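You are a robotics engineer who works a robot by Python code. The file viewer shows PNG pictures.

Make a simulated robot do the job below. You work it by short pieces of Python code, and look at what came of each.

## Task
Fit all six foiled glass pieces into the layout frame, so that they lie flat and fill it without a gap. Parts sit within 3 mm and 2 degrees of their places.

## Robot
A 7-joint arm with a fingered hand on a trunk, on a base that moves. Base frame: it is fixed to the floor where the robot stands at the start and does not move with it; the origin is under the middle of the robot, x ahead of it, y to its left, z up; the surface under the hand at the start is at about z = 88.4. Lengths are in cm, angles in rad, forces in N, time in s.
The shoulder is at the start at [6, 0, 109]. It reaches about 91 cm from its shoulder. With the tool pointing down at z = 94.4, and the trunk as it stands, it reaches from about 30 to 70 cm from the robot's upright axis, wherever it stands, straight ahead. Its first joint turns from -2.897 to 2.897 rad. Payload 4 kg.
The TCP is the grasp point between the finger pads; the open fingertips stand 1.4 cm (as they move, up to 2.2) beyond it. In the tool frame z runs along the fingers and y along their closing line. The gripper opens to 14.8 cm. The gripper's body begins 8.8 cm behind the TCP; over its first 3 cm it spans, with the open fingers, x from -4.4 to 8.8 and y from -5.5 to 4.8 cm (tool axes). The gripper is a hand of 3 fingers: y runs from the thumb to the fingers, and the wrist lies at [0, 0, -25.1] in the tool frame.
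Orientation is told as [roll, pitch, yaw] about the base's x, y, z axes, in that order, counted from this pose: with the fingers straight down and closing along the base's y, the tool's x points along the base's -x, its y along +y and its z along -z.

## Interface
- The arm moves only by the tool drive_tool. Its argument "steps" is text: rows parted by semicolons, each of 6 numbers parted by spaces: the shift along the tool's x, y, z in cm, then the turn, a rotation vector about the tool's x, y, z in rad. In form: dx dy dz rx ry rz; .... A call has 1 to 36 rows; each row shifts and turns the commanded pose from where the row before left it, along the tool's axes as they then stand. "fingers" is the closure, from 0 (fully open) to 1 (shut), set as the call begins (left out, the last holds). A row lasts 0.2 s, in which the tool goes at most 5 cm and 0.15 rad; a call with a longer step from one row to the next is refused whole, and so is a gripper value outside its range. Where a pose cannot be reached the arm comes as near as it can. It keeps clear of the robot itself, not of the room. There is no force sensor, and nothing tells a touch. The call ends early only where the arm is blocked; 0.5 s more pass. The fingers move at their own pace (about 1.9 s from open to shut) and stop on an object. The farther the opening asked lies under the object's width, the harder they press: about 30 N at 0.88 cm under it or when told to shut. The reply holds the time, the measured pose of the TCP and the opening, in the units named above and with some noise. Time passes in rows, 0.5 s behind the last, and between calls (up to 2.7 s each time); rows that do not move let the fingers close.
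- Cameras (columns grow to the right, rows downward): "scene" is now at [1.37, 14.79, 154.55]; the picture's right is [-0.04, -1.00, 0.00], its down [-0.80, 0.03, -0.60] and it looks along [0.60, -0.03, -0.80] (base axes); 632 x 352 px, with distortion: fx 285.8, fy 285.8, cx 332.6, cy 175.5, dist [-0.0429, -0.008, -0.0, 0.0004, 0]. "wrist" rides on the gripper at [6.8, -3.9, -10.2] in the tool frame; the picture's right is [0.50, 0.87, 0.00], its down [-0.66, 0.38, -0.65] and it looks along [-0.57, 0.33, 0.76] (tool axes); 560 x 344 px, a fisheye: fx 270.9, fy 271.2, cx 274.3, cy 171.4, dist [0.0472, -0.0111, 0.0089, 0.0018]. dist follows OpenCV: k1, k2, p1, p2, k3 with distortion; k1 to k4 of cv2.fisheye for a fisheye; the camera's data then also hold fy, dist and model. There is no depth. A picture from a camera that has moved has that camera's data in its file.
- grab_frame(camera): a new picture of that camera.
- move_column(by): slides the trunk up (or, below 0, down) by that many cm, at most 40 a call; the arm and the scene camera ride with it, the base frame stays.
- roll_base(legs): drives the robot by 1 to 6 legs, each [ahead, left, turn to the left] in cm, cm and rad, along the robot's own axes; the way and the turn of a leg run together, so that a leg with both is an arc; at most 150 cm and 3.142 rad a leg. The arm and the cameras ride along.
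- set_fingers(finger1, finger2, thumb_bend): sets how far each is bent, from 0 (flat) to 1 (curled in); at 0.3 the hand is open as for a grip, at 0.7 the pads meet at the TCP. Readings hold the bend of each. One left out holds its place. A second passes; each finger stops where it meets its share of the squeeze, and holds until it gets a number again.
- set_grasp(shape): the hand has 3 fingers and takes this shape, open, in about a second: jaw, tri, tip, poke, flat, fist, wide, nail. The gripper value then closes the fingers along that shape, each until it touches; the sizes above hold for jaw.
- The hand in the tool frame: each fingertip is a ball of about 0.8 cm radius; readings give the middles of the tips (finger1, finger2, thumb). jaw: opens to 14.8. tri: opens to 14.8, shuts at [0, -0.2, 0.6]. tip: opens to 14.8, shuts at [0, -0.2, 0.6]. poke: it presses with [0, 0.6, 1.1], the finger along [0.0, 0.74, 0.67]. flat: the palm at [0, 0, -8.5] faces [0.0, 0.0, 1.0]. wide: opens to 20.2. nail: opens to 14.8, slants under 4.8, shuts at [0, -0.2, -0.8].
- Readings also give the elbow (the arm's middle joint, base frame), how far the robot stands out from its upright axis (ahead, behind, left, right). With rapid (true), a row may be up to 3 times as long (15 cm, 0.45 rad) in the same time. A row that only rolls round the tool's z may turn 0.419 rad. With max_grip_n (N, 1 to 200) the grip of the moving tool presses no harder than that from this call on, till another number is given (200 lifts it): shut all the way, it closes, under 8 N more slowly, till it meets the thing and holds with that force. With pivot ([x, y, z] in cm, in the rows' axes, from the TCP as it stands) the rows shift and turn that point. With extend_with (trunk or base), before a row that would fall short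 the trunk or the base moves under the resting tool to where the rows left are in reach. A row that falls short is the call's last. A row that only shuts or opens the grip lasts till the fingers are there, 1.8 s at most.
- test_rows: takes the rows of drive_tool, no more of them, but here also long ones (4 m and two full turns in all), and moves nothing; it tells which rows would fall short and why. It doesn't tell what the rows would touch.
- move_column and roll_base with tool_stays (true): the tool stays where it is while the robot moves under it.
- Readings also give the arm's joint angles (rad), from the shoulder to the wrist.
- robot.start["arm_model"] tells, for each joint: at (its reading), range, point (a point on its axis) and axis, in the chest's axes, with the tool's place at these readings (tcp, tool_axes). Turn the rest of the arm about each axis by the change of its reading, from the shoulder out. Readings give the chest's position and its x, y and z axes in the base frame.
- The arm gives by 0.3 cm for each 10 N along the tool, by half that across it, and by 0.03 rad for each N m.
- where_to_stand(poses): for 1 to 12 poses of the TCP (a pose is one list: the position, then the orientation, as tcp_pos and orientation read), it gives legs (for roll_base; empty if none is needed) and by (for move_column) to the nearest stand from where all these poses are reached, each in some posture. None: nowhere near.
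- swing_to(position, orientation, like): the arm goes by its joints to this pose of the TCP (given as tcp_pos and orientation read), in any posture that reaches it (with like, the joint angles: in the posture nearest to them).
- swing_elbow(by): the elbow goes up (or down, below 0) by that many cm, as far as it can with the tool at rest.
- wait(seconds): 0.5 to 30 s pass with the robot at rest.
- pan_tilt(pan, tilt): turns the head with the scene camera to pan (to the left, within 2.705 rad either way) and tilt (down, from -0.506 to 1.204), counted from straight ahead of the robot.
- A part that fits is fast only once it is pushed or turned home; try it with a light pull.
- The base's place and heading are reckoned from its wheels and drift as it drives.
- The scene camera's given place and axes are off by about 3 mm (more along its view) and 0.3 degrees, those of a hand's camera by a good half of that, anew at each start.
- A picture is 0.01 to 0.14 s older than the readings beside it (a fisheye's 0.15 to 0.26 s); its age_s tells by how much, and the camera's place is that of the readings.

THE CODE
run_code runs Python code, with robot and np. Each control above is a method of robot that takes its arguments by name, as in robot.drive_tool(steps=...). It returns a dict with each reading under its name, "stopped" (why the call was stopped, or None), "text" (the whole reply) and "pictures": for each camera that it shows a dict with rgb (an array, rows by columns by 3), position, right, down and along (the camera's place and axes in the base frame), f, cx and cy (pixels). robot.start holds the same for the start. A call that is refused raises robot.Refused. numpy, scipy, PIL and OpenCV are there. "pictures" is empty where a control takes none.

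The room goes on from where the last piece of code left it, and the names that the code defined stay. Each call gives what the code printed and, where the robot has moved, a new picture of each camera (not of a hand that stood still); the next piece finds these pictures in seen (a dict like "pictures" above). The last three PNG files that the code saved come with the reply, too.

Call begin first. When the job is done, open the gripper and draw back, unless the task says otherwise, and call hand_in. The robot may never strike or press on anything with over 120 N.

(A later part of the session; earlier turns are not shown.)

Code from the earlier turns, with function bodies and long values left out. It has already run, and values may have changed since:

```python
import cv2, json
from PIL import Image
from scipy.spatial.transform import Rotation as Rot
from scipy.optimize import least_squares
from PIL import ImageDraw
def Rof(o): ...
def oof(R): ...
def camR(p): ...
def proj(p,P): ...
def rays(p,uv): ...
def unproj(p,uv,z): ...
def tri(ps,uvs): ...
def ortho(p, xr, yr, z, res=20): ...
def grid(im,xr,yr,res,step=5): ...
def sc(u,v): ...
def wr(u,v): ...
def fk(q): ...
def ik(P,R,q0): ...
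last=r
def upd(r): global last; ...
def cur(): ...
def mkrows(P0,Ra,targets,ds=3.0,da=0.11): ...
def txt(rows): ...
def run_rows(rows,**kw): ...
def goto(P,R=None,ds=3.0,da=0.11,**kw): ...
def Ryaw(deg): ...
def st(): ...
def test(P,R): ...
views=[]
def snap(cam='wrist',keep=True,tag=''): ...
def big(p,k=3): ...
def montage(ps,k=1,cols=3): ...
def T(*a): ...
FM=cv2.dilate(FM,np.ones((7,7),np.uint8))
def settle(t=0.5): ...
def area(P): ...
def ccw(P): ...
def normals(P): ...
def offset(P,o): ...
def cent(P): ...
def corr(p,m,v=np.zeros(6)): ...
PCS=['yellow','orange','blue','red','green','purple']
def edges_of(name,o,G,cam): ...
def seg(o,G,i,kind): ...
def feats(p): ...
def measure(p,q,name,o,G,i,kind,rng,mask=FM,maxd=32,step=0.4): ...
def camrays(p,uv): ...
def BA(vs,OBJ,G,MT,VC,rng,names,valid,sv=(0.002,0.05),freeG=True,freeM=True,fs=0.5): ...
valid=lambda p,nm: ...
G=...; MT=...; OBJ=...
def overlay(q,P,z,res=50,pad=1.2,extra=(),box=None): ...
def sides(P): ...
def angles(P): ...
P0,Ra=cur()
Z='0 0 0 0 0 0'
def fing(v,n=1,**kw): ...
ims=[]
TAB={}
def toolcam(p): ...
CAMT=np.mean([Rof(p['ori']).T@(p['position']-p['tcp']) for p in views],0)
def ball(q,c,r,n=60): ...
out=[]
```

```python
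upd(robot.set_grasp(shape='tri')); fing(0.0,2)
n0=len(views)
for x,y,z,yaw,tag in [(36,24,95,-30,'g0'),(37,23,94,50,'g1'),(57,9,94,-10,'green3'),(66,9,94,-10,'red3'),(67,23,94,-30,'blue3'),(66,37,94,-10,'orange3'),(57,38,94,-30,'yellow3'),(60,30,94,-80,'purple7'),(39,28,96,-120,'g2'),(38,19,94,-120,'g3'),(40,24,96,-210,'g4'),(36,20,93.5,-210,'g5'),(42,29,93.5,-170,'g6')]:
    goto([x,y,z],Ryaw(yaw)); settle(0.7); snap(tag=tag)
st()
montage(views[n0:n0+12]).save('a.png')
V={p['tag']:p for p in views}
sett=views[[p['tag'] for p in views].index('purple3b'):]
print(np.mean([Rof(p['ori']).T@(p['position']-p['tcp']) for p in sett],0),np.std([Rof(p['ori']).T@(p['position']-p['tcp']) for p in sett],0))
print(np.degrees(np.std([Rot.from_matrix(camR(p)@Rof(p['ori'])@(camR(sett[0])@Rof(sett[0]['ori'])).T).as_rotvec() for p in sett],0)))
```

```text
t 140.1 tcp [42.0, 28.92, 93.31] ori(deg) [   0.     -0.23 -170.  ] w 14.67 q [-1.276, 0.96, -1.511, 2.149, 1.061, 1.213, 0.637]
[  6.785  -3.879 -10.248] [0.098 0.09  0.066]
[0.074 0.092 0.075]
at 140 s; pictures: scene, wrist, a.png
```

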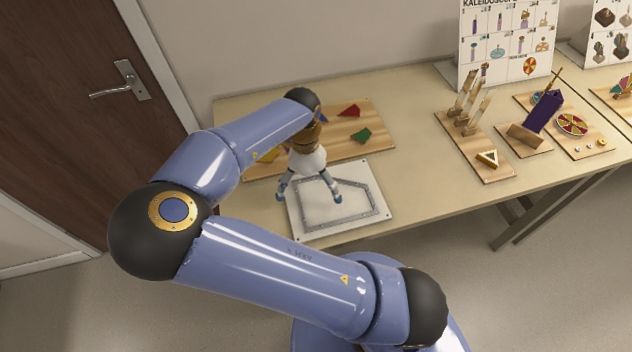

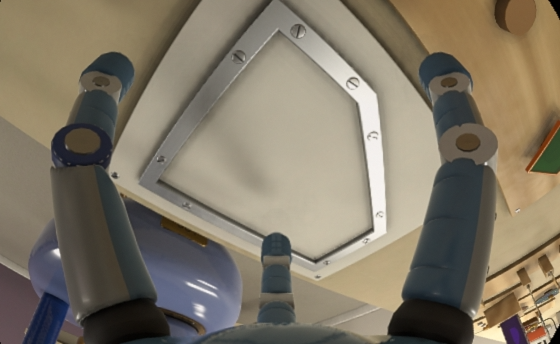

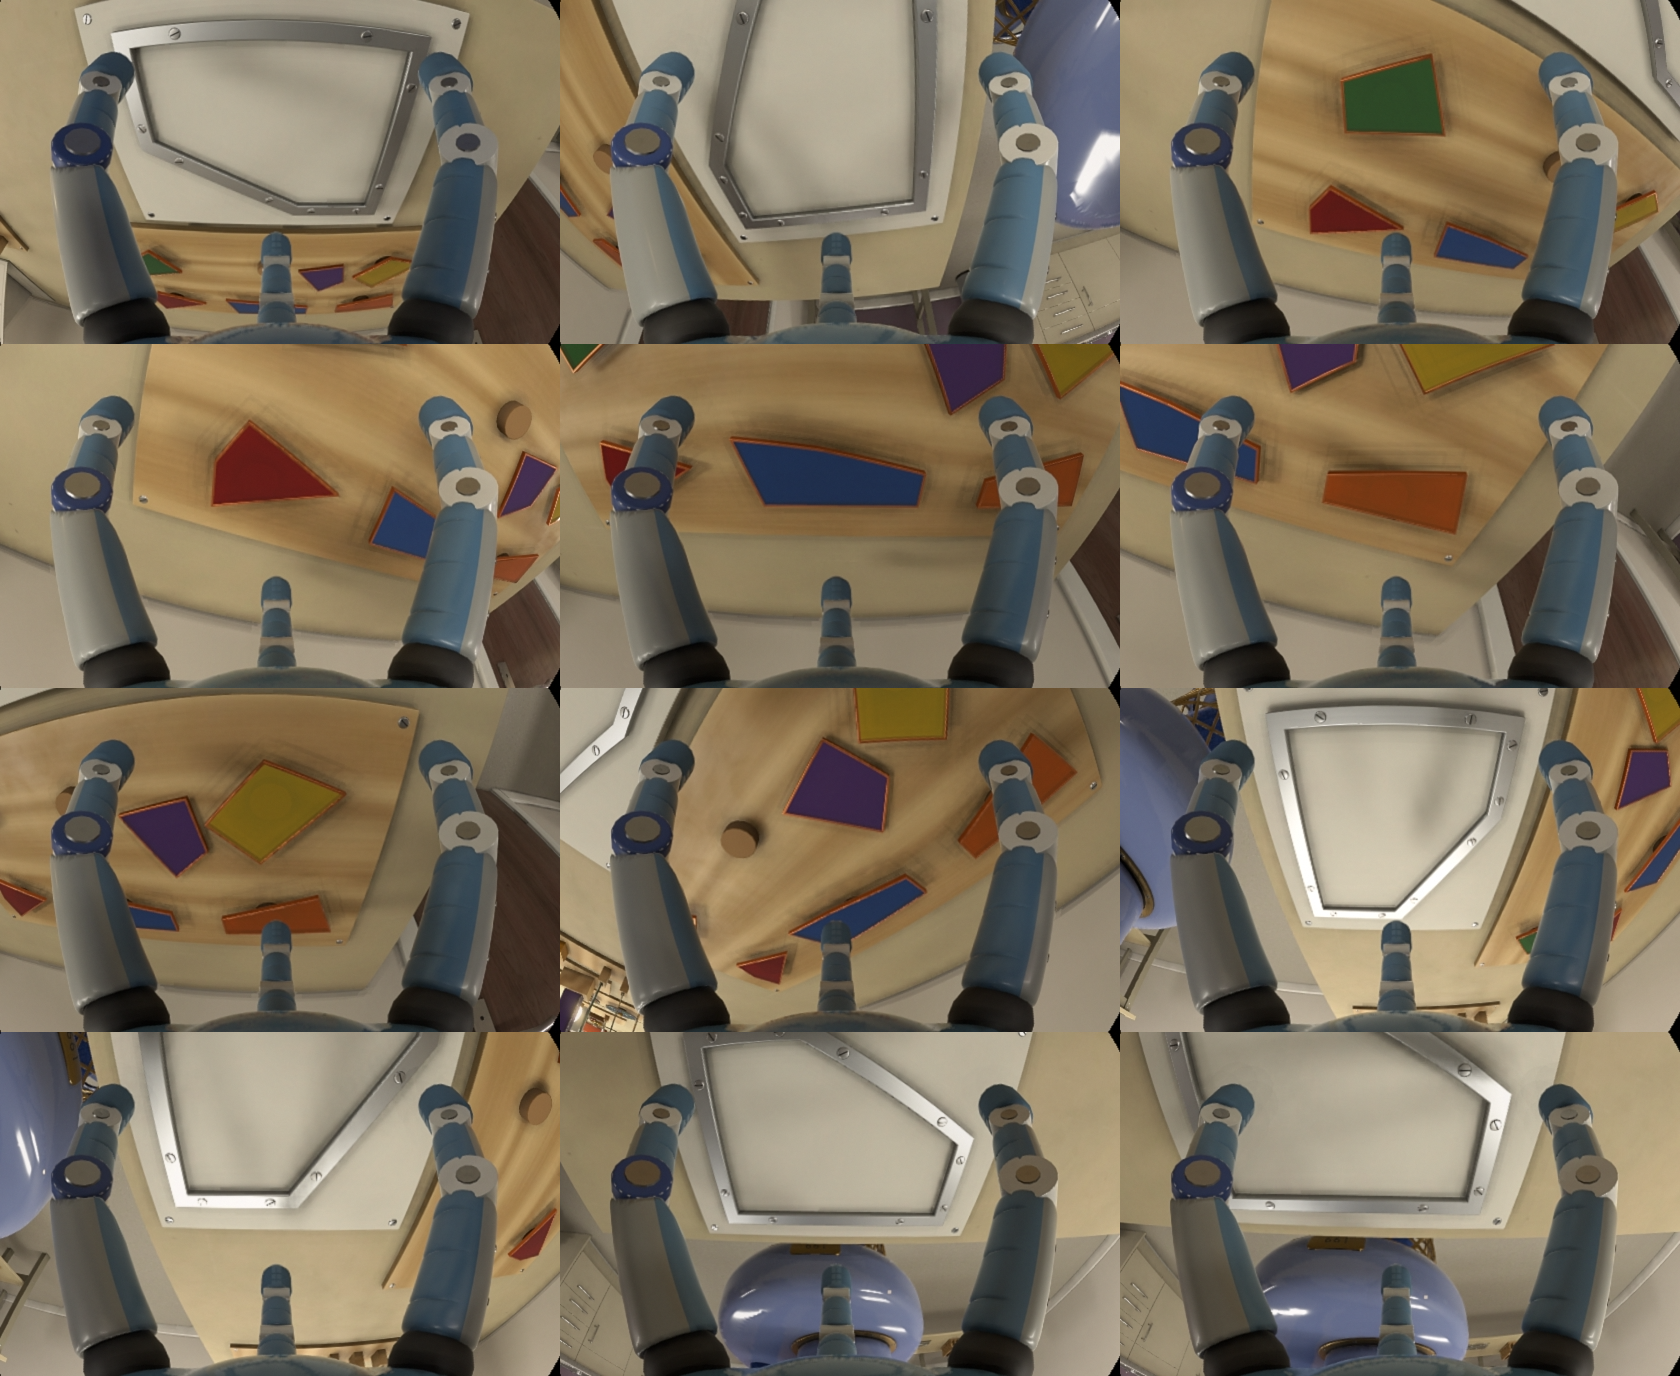

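```python
FM=cv2.dilate(FM,np.ones((3,9),np.uint8))
Pb=OBJ['blue']['P']
if len(Pb)==4:
    k=Pb[0]+(Pb[1]-Pb[0])*7.02/12.33+normals(Pb)[0]*0.15
    OBJ['blue']['P']=np.array([Pb[0],k,Pb[1],Pb[2],Pb[3]])
measure.__defaults__=(FM,26,0.4)
vs=list(sett);VC=np.zeros((len(vs),6))
for rng,fs in [(4,2),(2.5,1),(2,0.5),(2,0.5)]:
    OBJ,G,MT,VC,obs=BA(vs,OBJ,G,MT,VC,rng,list(OBJ),valid,sv=(0.0015,0.04),fs=fs)
print(G,MT)
for nm,o in OBJ.items(): print(nm,round(o['z'],3),o['P'].round(2).tolist(),sides(o['P']).round(2),angles(o['P']).round(1))
dd=[]
for p,v in zip(vs,VC):
    q=corr(p,MT,v);R=Rof(p['ori'])
    dd.append(np.r_[R.T@(q['position']-p['tcp']),R.T@(q['position']-p['position']),np.degrees(Rot.from_matrix(camR(q)@R@(camR(vs[0])@Rof(vs[0]['ori'])).T).as_rotvec()),np.degrees(v[:3])])
    print(p['tag'],np.degrees(v[:3]),v[3:],p['position']-(p['tcp']+R@CAMT))
print(np.mean(dd,0),np.std(dd,0))
```

```text
rng 4 n 4038 med 0.156
rng 2.5 n 4014 med 0.146
rng 2 n 4007 med 0.136
rng 2 n 3978 med 0.135
{'fw': np.float64(0.2039436566062748), 'th': np.float64(0.2909307187552187), 'w': np.float64(1.166426418361607)} [-0.002 -0.002  0.001 -0.073  0.217 -0.023]
yellow 90.46 [[56.48, 42.19], [54.52, 37.32], [58.68, 33.44], [62.01, 36.92]] [5.25 5.69 4.82 7.64] [ 68.3 111.1  90.7  89.9]
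orange 90.459 [[65.54, 41.4], [68.37, 33.28], [70.75, 33.38], [70.39, 43.13]] [8.61 2.38 9.76 5.15] [ 90.3 106.9  90.2  72.6]
blue 90.482 [[67.9, 28.79], [66.23, 22.02], [65.39, 16.84], [70.58, 18.17], [70.71, 28.77]] [ 6.98  5.24  5.36 10.59  2.81] [103.4 175.3  66.4 105.1  89.8]
red 90.49 [[64.47, 6.66], [67.62, 5.42], [71.18, 5.92], [67.34, 13.78]] [3.39 3.59 8.75 7.67] [ 89.6 150.4  72.   48. ]
green 90.484 [[53.04, 9.75], [56.11, 5.52], [59.54, 6.63], [57.52, 12.7]] [5.23 3.6  6.39 5.36] [ 87.3 108.1  89.6  75.1]
purple 89.481 [[64.43, 29.94], [61.7, 33.11], [57.17, 32.29], [58.26, 26.73]] [4.18 4.6  5.67 6.95] [ 76.8 120.5  89.1  73.6]
frame 89.887 [[32.24, 32.3], [31.82, 15.1], [38.99, 14.96], [45.78, 25.9], [45.93, 31.96]] [17.21  7.17 12.88  6.06 13.69] [ 90.   89.7 120.7 149.7  90. ]
plate 89.425 [[29.14, 36.25], [28.59, 11.29], [48.59, 10.86], [49.13, 35.83]] [24.96 20.01 24.98 19.99] [90.1 90.  90.  90. ]
purple3b [ 0.012 -0.114 -0.089] [-0.078 -0.004 -0.009] [-0.138 -0.045  0.006]
purple4 [-0.026 -0.104 -0.008] [-0.062  0.033  0.038] [-0.072  0.193  0.071]
purple5 [ 0.079 -0.066 -0.021] [-0.043 -0.062  0.026] [ 0.024 -0.139  0.085]
purple6 [-0.004  0.1    0.02 ] [0.066 0.001 0.001] [-0.04   0.166 -0.075]
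orange2 [-0.017 -0.081  0.048] [-0.053  0.01  -0.02 ] [ 0.04  -0.188 -0.035]
blue2 [ 0.034  0.057 -0.01 ] [ 0.054 -0.032  0.009] [0.01  0.122 0.015]
red2 [-0.025  0.056  0.039] [0.031 0.004 0.05 ] [0.015 0.113 0.039]
g0 [ 0.034  0.017 -0.006] [ 0.004 -0.029 -0.007] [ 0.027  0.109 -0.018]
g1 [-0.043 -0.064 -0.022] [-0.036  0.027  0.004] [-0.071 -0.082  0.055]
green3 [-0.017  0.076 -0.023] [ 0.042 -0.003 -0.015] [ 0.155 -0.011 -0.048]
red3 [-0.026  0.04  -0.005] [ 0.013  0.02  -0.03 ] [-0.028  0.09   0.037]
blue3 [-0.027  0.051  0.081] [0.048 0.042 0.002] [ 0.013 -0.052  0.023]
orange3 [0.017 0.074 0.001] [ 0.055 -0.006  0.029] [ 0.05  -0.036  0.007]
yellow3 [ 0.072 -0.03   0.007] [-0.025 -0.058 -0.014] [0.162 0.098 0.074]
purple7 [-0.065  0.011 -0.015] [-0.01   0.03  -0.046] [ 0.074 -0.011 -0.07 ]
g2 [-0.025 -0.026 -0.002] [-0.014  0.024 -0.018] [ 0.192  0.06  -0.113]
g3 [ 0.035 -0.005  0.011] [ 0.004 -0.022  0.006] [ 0.092 -0.03   0.067]
g4 [-0.01  -0.05  -0.019] [-0.038  0.018  0.02 ] [ 0.196 -0.007 -0.037]
g5 [0.025 0.033 0.008] [ 0.024 -0.009 -0.032] [-0.003 -0.017 -0.138]
g6 [-0.024  0.022  0.007] [0.017 0.018 0.005] [ 0.094 -0.027 -0.109]
[  6.62   -3.868 -10.407  -0.166   0.011  -0.16    0.001   0.282  -0.02   -0.     -0.      0.   ] [0.078 0.067 0.056 0.03  0.038 0.027 0.081 0.081 0.07  0.037 0.062 0.033]
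at 140 s; pictures: none, as the robot has not moved
```

```python
n0=len(views)
goto([42,24,99],Ryaw(-100));goto([42,24,99],Ryaw(-30))
for x,y,z,yaw,rv,tag in [(42,24,99,-30,(0,28,0),'t0'),(38,24,98,-30,(0,-18,0),'t1'),(39,27,99,-30,(28,8,0),'t2'),(39,20,99,-30,(-28,8,0),'t3'),(40,21,99,-120,(-30,0,0),'t4'),(39,27,99,50,(30,0,0),'t5')]:
    R=Rot.from_rotvec(np.radians(rv)).as_matrix()@Ryaw(yaw)
    P0,Ra=cur(); t=robot.test_rows(steps=txt(mkrows(P0,Ra,[([x,y,z],R)],10,0.3)))['text']
    if not t.startswith('every'): print(tag,t); continue
    goto([x,y,z],R); settle(0.7); snap(tag=tag); st()
goto([42,24,99],Ryaw(-30))
montage(views[n0:]).save('a.png')
```

```text
t 147.9 tcp [41.86, 24.09, 99.18] ori(deg) [-14.84  24.29 -33.12] w 14.67 q [-0.724, 0.721, -0.997, 1.691, 0.452, 1.557, -1.471]
t 150.6 tcp [38.07, 23.97, 97.89] ori(deg) [  9.05 -15.64 -31.23] w 14.67 q [-2.059, 0.269, -2.096, 2.513, 0.504, 0.494, -1.477]
t 153.0 tcp [38.87, 26.86, 98.94] ori(deg) [ 20.97  20.4  -26.3 ] w 14.67 q [-2.061, -0.4, -2.101, 2.115, 0.161, 0.993, -1.194]
t 156.7 tcp [39.09, 20.18, 98.92] ori(deg) [-28.3   -6.99 -28.36] w 14.68 q [-2.501, -0.44, -2.075, 2.093, -0.777, 1.333, -0.206]
t 160.9 tcp [40.04, 20.93, 98.94] ori(deg) [  15.81  -25.38 -123.7 ] w 14.68 q [-2.501, -0.396, -2.033, 2.159, -0.86, 1.255, 1.478]
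t5 would fall short: row 5, 6 (row 5: joint 4 at its end (1 is at the shoulder); short by 0.4 cm and 0.209 rad; another posture of the arm reaches the last pose; with extend_with the robot looks for a place from which the rows are in reach)
fingertips at the last pose, as now bent (base frame): [[31.3, 24.9, 97.2], [40.4, 34.3, 102.6], [45.3, 22.7, 95.9]]
at 164 s; pictures: scene, wrist, a.png
```

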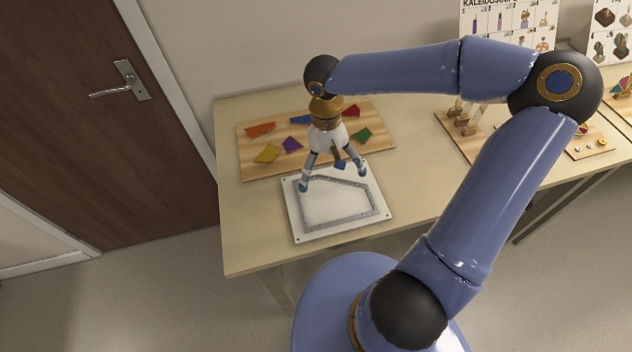

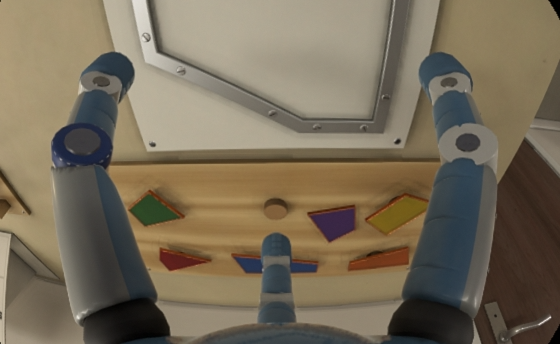

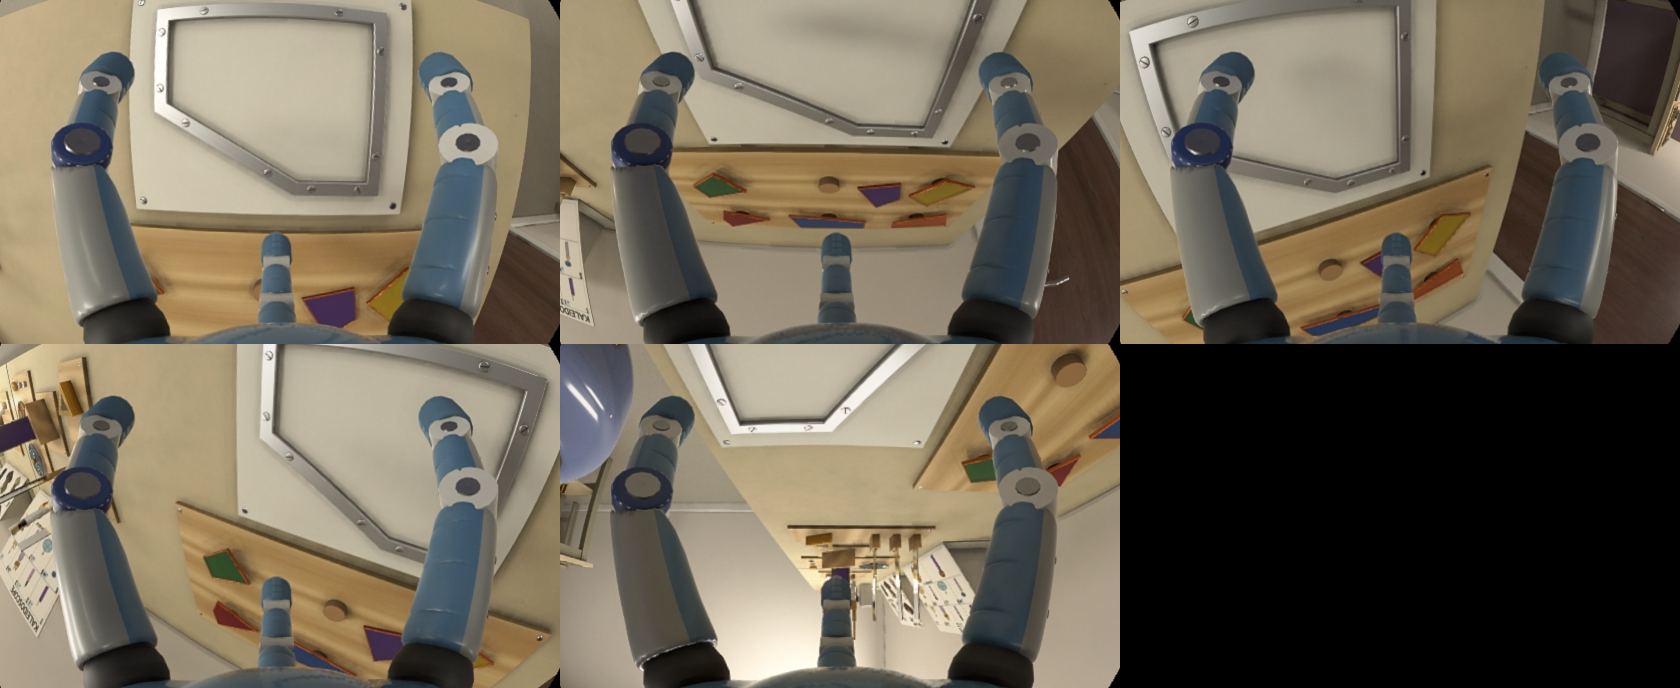

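```python
st()
vs=list(sett)+views[n0:];VC=np.vstack([VC,np.zeros((len(vs)-len(VC),6))])
for rng,fs in [(4,2),(2.5,1),(2,0.5),(2,0.5)]:
    OBJ,G,MT,VC,obs=BA(vs,OBJ,G,MT,VC,rng,list(OBJ),valid,sv=(0.0012,0.035),fs=fs)
print(G,MT)
for nm,o in OBJ.items(): print(nm,round(o['z'],3),o['P'].round(2).tolist(),sides(o['P']).round(2),angles(o['P']).round(1))
for p,v in list(zip(vs,VC))[-6:]: print(p['tag'],np.degrees(v[:3]),v[3:])
def R2(a): return np.array([[np.cos(a),-np.sin(a)],[np.sin(a),np.cos(a)]])
SH={n:OBJ[n]['P']-cent(OBJ[n]['P']) for n in PCS}
def place(n,pose): return SH[n]@R2(pose[2]).T+pose[:2]
FR=OBJ['frame']['P']
# (piece, edge) along frame edge k
WALL=[('green',2,0),('blue',3,0),('blue',4,1),('purple',0,1),('purple',1,2),('yellow',2,2),('red',0,2),('red',1,3),('orange',1,3),('orange',2,4),('green',1,4)]
SEAM=[('green',3,'blue',2),('blue',0,'purple',3),('blue',1,'yellow',0),('purple',2,'yellow',1),('yellow',3,'red',3),('red',2,'orange',0),('orange',3,'green',0)]
def gaps(PP,FR=FR):
    g=[];nF=normals(FR)
    for n,i,k in WALL:
        if n in PP:
            P=PP[n]; g.append(((n,'wall%d'%k),[np.dot(FR[k]-P[j%len(P)],nF[k]) for j in(i,i+1)]))
    for a,i,b,j in SEAM:
        if a in PP and b in PP:
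            A=PP[a];B=PP[b];na=normals(A)[i]; g.append(((a,b),[np.dot(B[m%len(B)]-A[i],na) for m in(j,j+1)]))
    return g
init={}
for n in PCS:
    _,i,k=[w for w in WALL if w[0]==n][0];P=SH[n];d=P[(i+1)%len(P)]-P[i];e=FR[(k+1)%5]-FR[k]
    init[n]=np.r_[cent(FR),np.arctan2(e[1],e[0])-np.arctan2(d[1],d[0])]
def f(x):
    PP={n:place(n,x[3*i:3*i+3]) for i,n in enumerate(PCS)}
    return np.concatenate([np.array(v)-(x[-1] if k[1].startswith('wall') else x[-2]) for k,v in gaps(PP)])
o=least_squares(f,np.r_[np.concatenate([init[n] for n in PCS]),0,0]);print('seam gap, wall gap',o.x[-2:],'rms',np.std(o.fun))
TG={n:o.x[3*i:3*i+3].copy() for i,n in enumerate(PCS)}
for n in PCS:
    TG[n][2]=(TG[n][2]+np.pi)%(2*np.pi)-np.pi; print(n,TG[n][:2],np.degrees(TG[n][2]).round(1))
for k,v in gaps({n:place(n,TG[n]) for n in PCS}): print(k,np.round(v,2))
COL=dict(yellow=(220,200,30),orange=(230,110,20),blue=(40,80,200),red=(190,20,30),green=(30,140,50),purple=(120,50,160))
def drawlay(poses,balls=(),res=50):
    xr=(29,49);yr=(12,35);I=Image.new('RGB',(23*res,20*res),(230,225,210));d=ImageDraw.Draw(I)
    tp=lambda Q:[((yr[1]-y)*res,(xr[1]-x)*res) for x,y in Q]
    d.polygon(tp(offset(FR,1.2)),fill=(140,140,140));d.polygon(tp(FR),fill=(255,255,255))
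    for n,p in poses.items():
        d.polygon(tp(place(n,p)),fill=COL[n])
        for i,c in enumerate(tp(offset(place(n,p),-0.35))): d.text(c,str(i),fill=(255,255,255))
    for b in balls:
        (u,v),=tp([b[:2]]);r=0.8*res;d.ellipse([u-r,v-r,u+r,v+r],outline=(0,0,0))
    return I
drawlay(TG).save('a.png')
```

```text
t 164.2 tcp [41.97, 23.96, 98.98] ori(deg) [ -0.29  -0.17 -29.91] w 14.68 q [-2.007, -0.782, -1.543, 2.108, -0.853, 1.22, -0.197]
rng 4 n 4567 med 0.169
rng 2.5 n 4571 med 0.151
rng 2 n 4572 med 0.142
rng 2 n 4540 med 0.14
{'fw': np.float64(0.20388830558145796), 'th': np.float64(0.2905468137289859), 'w': np.float64(1.1698767696192853)} [-0.002 -0.002  0.001 -0.066  0.117  0.097]
yellow 90.303 [[56.49, 42.19], [54.53, 37.33], [58.68, 33.44], [62.01, 36.92]] [5.25 5.69 4.82 7.64] [ 68.3 111.1  90.7  89.9]
orange 90.304 [[65.54, 41.4], [68.37, 33.28], [70.75, 33.37], [70.39, 43.13]] [8.6  2.39 9.76 5.15] [ 90.3 107.1  90.   72.6]
blue 90.321 [[67.9, 28.79], [66.23, 22.02], [65.39, 16.84], [70.58, 18.17], [70.71, 28.77]] [ 6.98  5.24  5.36 10.6   2.81] [103.4 175.3  66.4 105.   89.7]
red 90.329 [[64.47, 6.66], [67.62, 5.41], [71.17, 5.91], [67.34, 13.78]] [3.39 3.59 8.75 7.67] [ 89.7 150.4  72.   47.9]
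green 90.324 [[53.04, 9.75], [56.11, 5.52], [59.54, 6.63], [57.52, 12.7]] [5.23 3.6  6.39 5.36] [ 87.3 108.1  89.6  75.1]
purple 89.322 [[64.43, 29.94], [61.7, 33.11], [57.18, 32.3], [58.27, 26.73]] [4.18 4.6  5.67 6.95] [ 76.8 120.5  89.1  73.6]
frame 89.725 [[32.24, 32.29], [31.83, 15.1], [38.98, 14.94], [45.78, 25.91], [45.93, 31.97]] [17.19  7.15 12.9   6.07 13.69] [ 90.   89.9 120.6 149.6  89.9]
plate 89.273 [[29.15, 36.25], [28.59, 11.3], [48.59, 10.86], [49.14, 35.84]] [24.96 20.   24.99 19.99] [90.1 90.  90.  89.9]
g6 [-0.019  0.017  0.002] [0.014 0.016 0.002]
t0 [0.03  0.035 0.016] [ 0.022 -0.015 -0.008]
t1 [ 0.044 -0.009 -0.005] [-0.005 -0.037  0.01 ]
t2 [-0.014 -0.027 -0.003] [-0.009  0.015 -0.014]
t3 [ 0.029  0.032 -0.001] [ 0.023 -0.02   0.007]
t4 [-0.046  0.029  0.014] [0.024 0.035 0.006]
seam gap, wall gap [-0.016  0.13 ] rms 0.015480909545537474
yellow [39.8   22.865] 11.9
orange [40.678 30.089] 86.7
blue [34.24  21.354] 179.3
red [42.616 26.502] 80.0
green [34.463 29.083] 160.3
purple [37.768 17.992] -132.1
('green', 'wall0') [0.15 0.16]
('blue', 'wall0') [0.12 0.11]
('blue', 'wall1') [0.12 0.13]
('purple', 'wall1') [0.14 0.13]
('purple', 'wall2') [0.13 0.12]
('yellow', 'wall2') [0.12 0.11]
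('red', 'wall2') [0.12 0.13]
('red', 'wall3') [0.15 0.11]
('orange', 'wall3') [0.15 0.16]
('orange', 'wall4') [0.12 0.15]
('green', 'wall4') [0.12 0.1 ]
('green', 'blue') [-0.03 -0.03]
('blue', 'purple') [-0.02 -0.02]
('blue', 'yellow') [-0.02 -0.04]
('purple', 'yellow') [-0.   -0.02]
('yellow', 'red') [-0.01 -0.02]
('red', 'orange') [-0.01 -0.03]
('orange', 'green') [0.01 0.02]
at 164 s; pictures: a.png
```

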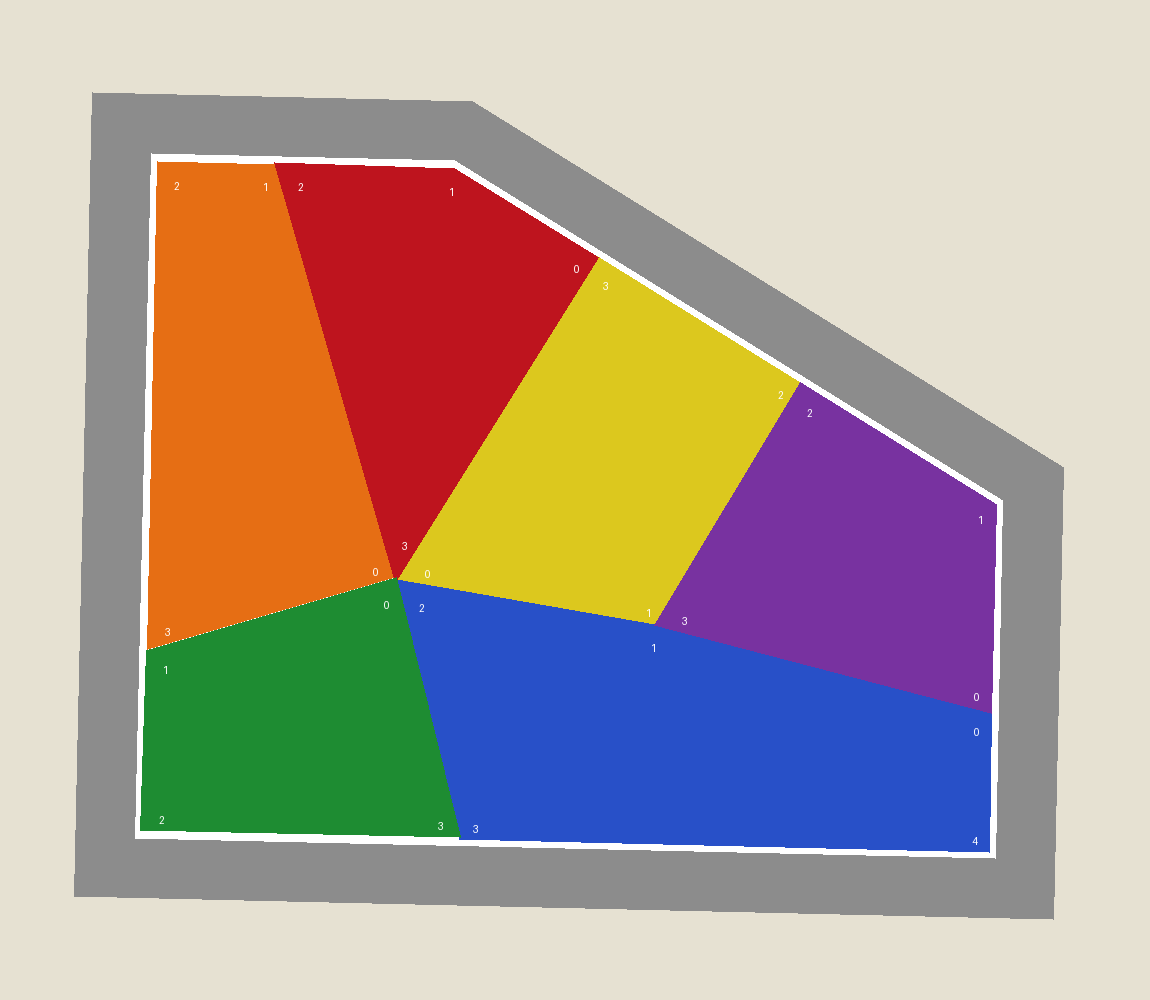

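```python
POSE={n:np.r_[cent(OBJ[n]['P']),0.] for n in PCS}
def grasps(n,rb=0.8):
    P=SH[n];nr=normals(P);L=sides(P);N=len(P);out=[]
    import itertools
    for th in np.arange(0,120,1.):
        U=np.array([[np.cos(a),np.sin(a)] for a in np.radians(th+np.array([0,120,240]))])
        for es in itertools.product(range(N),repeat=3):
            es=list(es);cs=(U*nr[es]).sum(1)
            if cs.min()<0.35: continue
            A=np.c_[nr[es],cs];b=(P[es]*nr[es]).sum(1)+rb
            if abs(np.linalg.det(A))<0.05: continue
            x=np.linalg.solve(A,b);C=x[:2]+x[2]*U-rb*nr[es]
            t=[np.dot(C[k]-P[e],P[(e+1)%N]-P[e])/L[e] for k,e in enumerate(es)]
            mg=min(min(t[k],L[e]-t[k]) for k,e in enumerate(es))
            if mg<0.6: continue
            bc=np.linalg.solve(np.r_[C.T,np.ones((1,3))],[0,0,1])
            out.append(dict(th=th,es=tuple(es),c=x[:2],r=x[2],dev=np.degrees(np.arccos(np.clip(cs,-1,1))),mg=mg,bc=bc))
    return out
GR={}
for n in PCS:
    gs=grasps(n);GR[n]=gs;print(n)
    for key in sorted(set(tuple(sorted(g['es'])) for g in gs)):
        g=min([g for g in gs if tuple(sorted(g['es']))==key],key=lambda g:g['dev'].max()-8*min(g['mg'],1.3))
        print('  ',g['es'],'th',g['th'],'c',g['c'].round(2),'r %.2f'%g['r'],'dev',g['dev'].round(0),'mg %.2f'%g['mg'],'bary',g['bc'].round(2))
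```

```text
yellow
   (3, 0, 1) th 17.0 c [-0.4  0.2] r 3.72 dev [29. 21. 30.] mg 1.90 bary [0.36 0.3  0.34]
   (3, 1, 2) th 77.0 c [ 0.24 -0.37] r 3.73 dev [31. 30.  1.] mg 0.93 bary [0.37 0.33 0.3 ]
orange
   (2, 0, 1) th 40.0 c [ 0.48 -2.95] r 2.92 dev [38. 39.  8.] mg 1.10 bary [ 0.71  0.67 -0.38]
   (3, 0, 2) th 101.0 c [-0.36  1.56] r 3.18 dev [ 9. 22. 21.] mg 2.54 bary [-0.03  0.5   0.53]
blue
   (0, 1, 3) th 108.0 c [-0.87 -0.2 ] r 3.89 dev [58. 57. 11.] mg 2.57 bary [0.34 0.2  0.46]
   (4, 0, 3) th 83.0 c [0.54 3.96] r 3.04 dev [ 7. 37. 36.] mg 1.31 bary [-0.62  0.81  0.81]
   (3, 1, 2) th 47.0 c [ 0.44 -1.88] r 3.68 dev [48.  4.  3.] mg 0.61 bary [ 0.54  0.48 -0.03]
red
   (2, 3, 0) th 17.0 c [-0.23 -0.41] r 3.25 dev [ 9. 21.  9.] mg 0.66 bary [0.4  0.38 0.23]
   (2, 3, 1) th 43.0 c [-0.05 -0.59] r 3.27 dev [17.  5.  5.] mg 0.63 bary [0.45 0.35 0.2 ]
green
   (2, 0, 1) th 61.0 c [ 0.11 -0.03] r 3.87 dev [43. 35. 13.] mg 0.65 bary [0.28 0.34 0.38]
   (3, 0, 2) th 117.0 c [-0.16  0.15] r 3.28 dev [ 6. 21. 21.] mg 1.49 bary [0.33 0.33 0.35]
purple
   (0, 1, 3) th 13.0 c [ 0.18 -0.06] r 4.05 dev [28. 33. 45.] mg 0.70 bary [0.36 0.36 0.28]
   (1, 2, 3) th 79.0 c [-0.13  0.11] r 3.42 dev [21.  8. 21.] mg 0.74 bary [0.3  0.36 0.35]
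at 164 s; pictures: none, as the robot has not moved
```

```python
goto([46,23,113],Ryaw(-30)); st()
qn,e=ik(np.array([46,23-22.59,113-109.02]),Ryaw(-30),np.array([0,0.1,0,1.7,0,1.35,-1.05]));print(qn,e)
qc=np.array(last['joint angles'])
for t in np.linspace(0,1,6):
    p_,R_=fk(qc+(qn-qc)*t);print(p_+[0,22.59,109.02],np.degrees(oof(R_)))
```

```text
t 165.7 tcp [45.9, 22.98, 112.98] ori(deg) [  0.06   0.06 -30.08] w 14.68 q [-2.042, -0.702, -1.419, 1.689, -0.693, 1.576, -0.387]
[-0.006  0.122  0.004  1.683 -0.001  1.337 -1.036] 1.555788478941235e-07
[ 45.837  23.304 113.058] [  0.085  -0.07  -29.827]
[ 43.256  21.06  120.956] [  5.947  -7.856 -32.226]
[ 41.325  21.747 124.76 ] [  5.539 -13.876 -32.245]
[ 41.672  23.466 123.983] [  1.427 -14.809 -30.502]
[ 43.767  24.084 119.428] [ -1.756  -9.576 -29.281]
[ 46.  23. 113.] [  0.  -0. -30.]
at 166 s; pictures: scene, wrist
```

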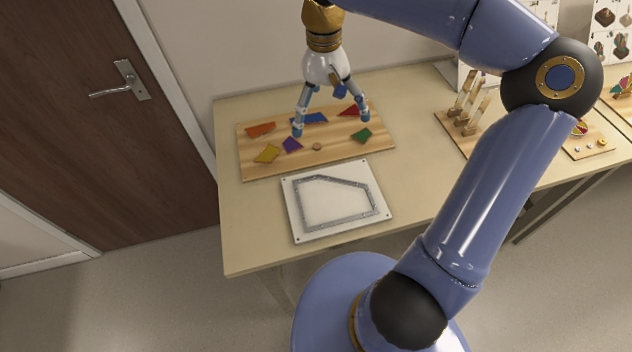

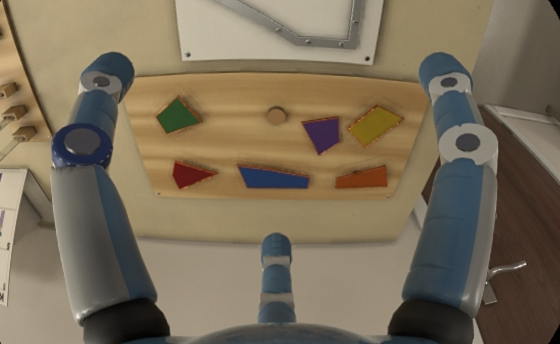

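```python
upd(robot.swing_to(position=[46,23,113],orientation=[0,0,float(np.radians(-30))],like=[float(v) for v in qn])); st()
CN=np.mean([camR(p)@Rof(p['ori']) for p in vs],0);U_,_,V_=np.linalg.svd(CN);CN=U_@V_
CAMT=np.array([6.78,-3.9,-10.25])
def tpose(p):
    R=camR(p).T@CN; return p['position']-R@CAMT,R
def truep(n=3):
    ps=[snap(keep=False) for i in range(n)];T_=[tpose(p) for p in ps]
    return np.mean([t[0] for t in T_],0),Rot.from_matrix([t[1] for t in T_]).mean().as_matrix(),ps
def rel(dP=(0,0,0),rv=(0,0,0),ds=3.0,da=0.11,**kw):
    """shift dP and turn rv, both in base axes"""
    P0,Ra=cur();return run_rows(mkrows(P0,Ra,[(P0+np.array(dP,float),Rot.from_rotvec(rv).as_matrix()@Ra)],ds,da),**kw)
def fine(P,R,n=3,tol=0.03,tola=0.15,verbose=True,gain=1.0):
    for i in range(n+1):
        settle(); Pt,Rt,ps=truep(); e=np.array(P)-Pt; er=Rot.from_matrix(R@Rt.T).as_rotvec()
        if verbose: print('  err',e,np.degrees(er),'reading-true',cur()[0]-Pt)
        if i==n or (np.abs(e).max()<tol and np.degrees(np.abs(er).max())<tola): break
        rel(gain*e,gain*er)
    return Pt,Rt,ps
def pickg(n,es,th):
    return [g for g in GR[n] if g['th']==th and g['es']==es][0]
g=pickg('green',(3,0,2),117)
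c=POSE['green'][:2]+g['c'];yaw=g['th']+90-360
P0,Ra=cur()
run_rows(mkrows(P0,Ra,[([52,15,103],Ryaw(-100)),([c[0],c[1],95],Ryaw(yaw))]));st()
Pt,Rt,ps=fine([c[0],c[1],95],Ryaw(yaw),4)
print([tpose(p)[0] for p in ps])
```

```text
t 169.2 tcp [45.9, 23.11, 112.96] ori(deg) [ -0.11  -0.06 -29.91] w 14.68 q [-0.007, 0.119, 0.01, 1.686, -0.002, 1.337, -1.033]
t 174.0 tcp [56.44, 9.0, 95.06] ori(deg) [  -0.4     0.   -152.81] w 14.68 q [0.023, 0.656, -0.354, 1.494, 0.255, 1.04, 0.656]
  err [ 0.014 -0.021  0.082] [-0.305 -0.036 -0.235] reading-true [ 0.08  -0.014  0.162]
  err [-0.127 -0.071 -0.068] [0.292 0.206 0.395] reading-true [-0.061 -0.174 -0.098]
  err [-0.074  0.146  0.028] [-0.422 -0.136 -0.199] reading-true [-0.068 -0.138  0.038]
  err [ 0.23  -0.034 -0.072] [0.333 0.081 0.262] reading-true [ 0.076 -0.097 -0.052]
  err [-0.132 -0.094  0.121] [-0.067  0.044 -0.161] reading-true [ 0.114 -0.147  0.001]
[array([56.506,  9.097, 94.879]), array([56.506,  9.097, 94.879]), array([56.506,  9.097, 94.879])]
at 179 s; pictures: scene, wrist
```

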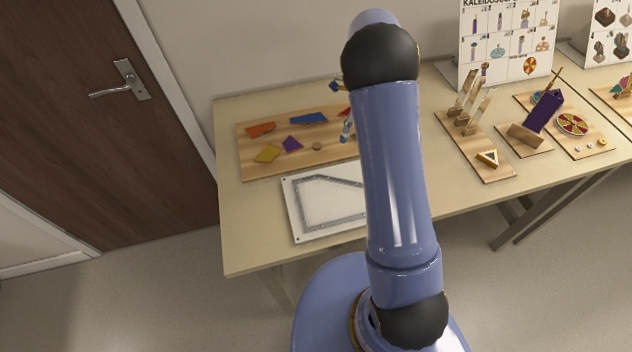

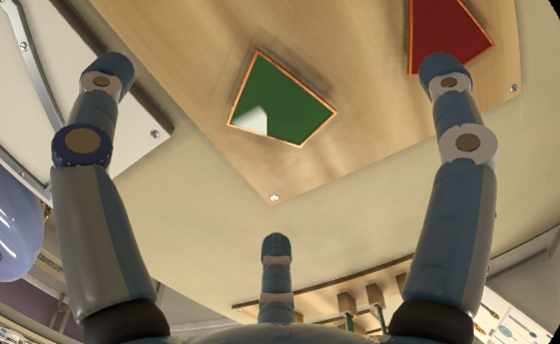

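```python
def logp(lbl):
    Pt,Rt,ps=truep(1);Pr,Rr=cur()
    print(lbl,'true',Pt-Pb,np.degrees(Rot.from_matrix(Rt@Rb.T).as_rotvec()).round(2),'read',Pr-Pb,np.degrees(Rot.from_matrix(Rr@Rb.T).as_rotvec()).round(2),np.array(last['joint angles'])-qb)
Pb,Rb,_=truep(1);qb=np.array(last['joint angles'])
for i in range(2): settle();logp('wait')
for i in range(3): rel((0,0,0));settle();logp('zero')
for d in [0.1]*5+[-0.1]*5: rel((d,0,0));settle();logp('x%+.1f'%d)
for d in [0.1]*4+[-0.1]*4: rel((0,d,0));settle();logp('y%+.1f'%d)
for d in [-0.1]*4+[0.1]*4: rel((0,0,d));settle();logp('z%+.1f'%d)
```

```text
wait true [-0.01   0.009  0.001] [-0.  0.  0.] read [ 0.114 -0.137  0.001] [-0.09  0.09 -0.03] [0. 0. 0. 0. 0. 0. 0.]
wait true [-0.01   0.009  0.001] [-0.  0.  0.] read [ 0.114 -0.137  0.001] [-0.09  0.09 -0.03] [0. 0. 0. 0. 0. 0. 0.]
zero true [-0.01   0.009  0.001] [-0.  0.  0.] read [ 0.114 -0.137  0.001] [-0.09  0.09  0.09] [0. 0. 0. 0. 0. 0. 0.]
zero true [-0.01   0.009  0.   ] [-0. -0. -0.] read [ 0.114 -0.137  0.001] [-0.09  0.09 -0.03] [0. 0. 0. 0. 0. 0. 0.]
zero true [-0.01   0.009  0.001] [-0.  0.  0.] read [ 0.114 -0.137  0.001] [-0.09  0.09 -0.03] [0. 0. 0. 0. 0. 0. 0.]
x+0.1 true [-0.013 -0.326 -0.056] [-0.05  0.11 -0.03] read [ 0.104 -0.157  0.081] [-0.09  0.09 -0.03] [ 0.     0.004  0.    -0.004  0.     0.004  0.   ]
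x+0.1 true [ 0.152 -0.137  0.088] [-0.03  0.06  0.03] read [ 0.084 -0.287 -0.109] [-0.09  0.09  0.09] [ 0.     0.005  0.    -0.009  0.     0.004  0.001]
x+0.1 true [ 0.222 -0.198  0.032] [-0.01  0.02 -0.04] read [ 0.154 -0.297 -0.069] [-0.09  0.09 -0.03] [ 0.002  0.007  0.    -0.012  0.     0.007  0.001]
x+0.1 true [ 0.204 -0.209  0.011] [-0.08  0.02  0.06] read [ 0.244 -0.267 -0.039] [-0.09  0.09 -0.03] [ 0.002  0.011  0.002 -0.018  0.     0.009  0.001]
x+0.1 true [ 0.386 -0.167  0.14 ] [-0.06  0.04 -0.06] read [ 0.504 -0.137  0.171] [-0.09  0.09 -0.03] [ 0.004  0.012  0.002 -0.023  0.     0.012  0.001]
x-0.1 true [ 0.404 -0.232  0.116] [-0.03  0.03  0.08] read [ 0.394 -0.177  0.141] [-0.09  0.09  0.09] [ 0.002  0.011  0.002 -0.019  0.     0.011  0.001]
x-0.1 true [ 0.261 -0.131 -0.035] [-0.05  0.12  0.01] read [ 0.354 -0.217  0.111] [-0.09  0.09  0.09] [ 0.     0.009  0.    -0.014  0.     0.007  0.001]
x-0.1 true [ 0.093 -0.112  0.017] [-0.05  0.01  0.04] read [ 0.084 -0.147  0.001] [-0.09  0.09 -0.03] [ 0.     0.004  0.    -0.007  0.     0.004  0.001]
x-0.1 true [ 0.139 -0.222  0.081] [-0.1  -0.01  0.07] read [ 0.004 -0.077  0.081] [-0.09  0.09 -0.03] [ 0.     0.002  0.    -0.004 -0.001  0.004  0.001]
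x-0.1 true [-0.157 -0.129 -0.021] [-0.08 -0.01 -0.08] read [-0.136 -0.227  0.141] [-0.09  0.09 -0.03] [ 0.    -0.002  0.     0.001 -0.001  0.     0.   ]
y+0.1 true [-0.011 -0.167  0.119] [-0.1   0.1  -0.02] read [ 0.054 -0.127  0.111] [-0.09  0.09 -0.03] [-0.002  0.     0.     0.001 -0.001  0.     0.001]
y+0.1 true [0.029 0.178 0.018] [ 0.01 -0.01  0.06] read [ 0.034 -0.037  0.051] [-0.09  0.09 -0.03] [-0.003  0.     0.     0.001 -0.001  0.     0.003]
y+0.1 true [-0.086  0.182  0.122] [-0.08  0.03 -0.09] read [-0.086  0.093  0.031] [-0.09  0.09 -0.03] [-0.007 -0.003  0.     0.005 -0.001  0.     0.007]
y+0.1 true [-0.007  0.244  0.108] [ 0.05  0.05 -0.07] read [-0.066  0.233  0.051] [-0.09  0.09 -0.03] [-0.009 -0.003  0.     0.005 -0.001 -0.002  0.008]
y-0.1 true [-0.002  0.117 -0.001] [-0.06  0.03  0.04] read [-0.086  0.153  0.151] [-0.09  0.09 -0.03] [-0.007 -0.002  0.     0.005 -0.001 -0.002  0.007]
y-0.1 true [-0.056  0.084  0.116] [-0.02  0.06  0.04] read [0.044 0.043 0.051] [-0.09  0.09 -0.03] [-0.005 -0.003  0.     0.003 -0.001  0.     0.005]
y-0.1 true [-0.022 -0.019  0.07 ] [-0.03 -0.04 -0.08] read [ 0.104 -0.067  0.171] [-0.09  0.09 -0.03] [-0.002  0.     0.     0.    -0.001  0.002  0.003]
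y-0.1 true [-0.005 -0.133  0.008] [-0.05  0.03 -0.08] read [ 0.024 -0.157 -0.009] [-0.09  0.09 -0.03] [ 0.     0.002  0.     0.    -0.001  0.002  0.001]
z-0.1 true [-0.162 -0.217 -0.066] [-0.07  0.08 -0.06] read [ 0.034 -0.117  0.071] [-0.09  0.09 -0.03] [0.    0.002 0.002 0.    0.    0.    0.   ]
z-0.1 true [-0.1   -0.165 -0.222] [-0.11  0.07 -0.06] read [-0.006 -0.207 -0.129] [-0.09  0.09 -0.03] [ 0.002  0.004  0.002  0.     0.    -0.003  0.   ]
z-0.1 true [-0.047 -0.049 -0.337] [-0.08  0.19  0.06] read [ 0.064 -0.057 -0.329] [-0.09  0.09 -0.03] [ 0.002  0.007  0.002  0.001  0.    -0.005  0.   ]
z-0.1 true [-0.047 -0.049 -0.337] [-0.08  0.19  0.06] read [ 0.064 -0.057 -0.329] [-0.09  0.09 -0.03] [ 0.002  0.007  0.002  0.001  0.    -0.005  0.   ]
z+0.1 true [-0.047 -0.049 -0.337] [-0.08  0.19  0.06] read [ 0.064 -0.057 -0.329] [-0.09  0.09 -0.03] [ 0.002  0.007  0.002  0.001  0.    -0.005  0.   ]
z+0.1 true [-0.016 -0.17  -0.141] [ 0.01 -0.    0.03] read [ 0.014 -0.177 -0.159] [-0.09  0.09 -0.03] [ 0.     0.004  0.002  0.001  0.    -0.003  0.   ]
z+0.1 true [-0.086 -0.175 -0.054] [-0.03  0.03 -0.01] read [ 0.064  0.003 -0.149] [-0.09  0.09 -0.03] [ 0.     0.002  0.002  0.     0.    -0.002  0.   ]
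z+0.1 true [-0.112 -0.089 -0.056] [ 0.05 -0.01 -0.03] read [ 0.004 -0.217  0.001] [-0.09  0.09 -0.03] [ 0.     0.002  0.002 -0.002 -0.001  0.     0.001]
at 208 s; pictures: scene, wrist
```

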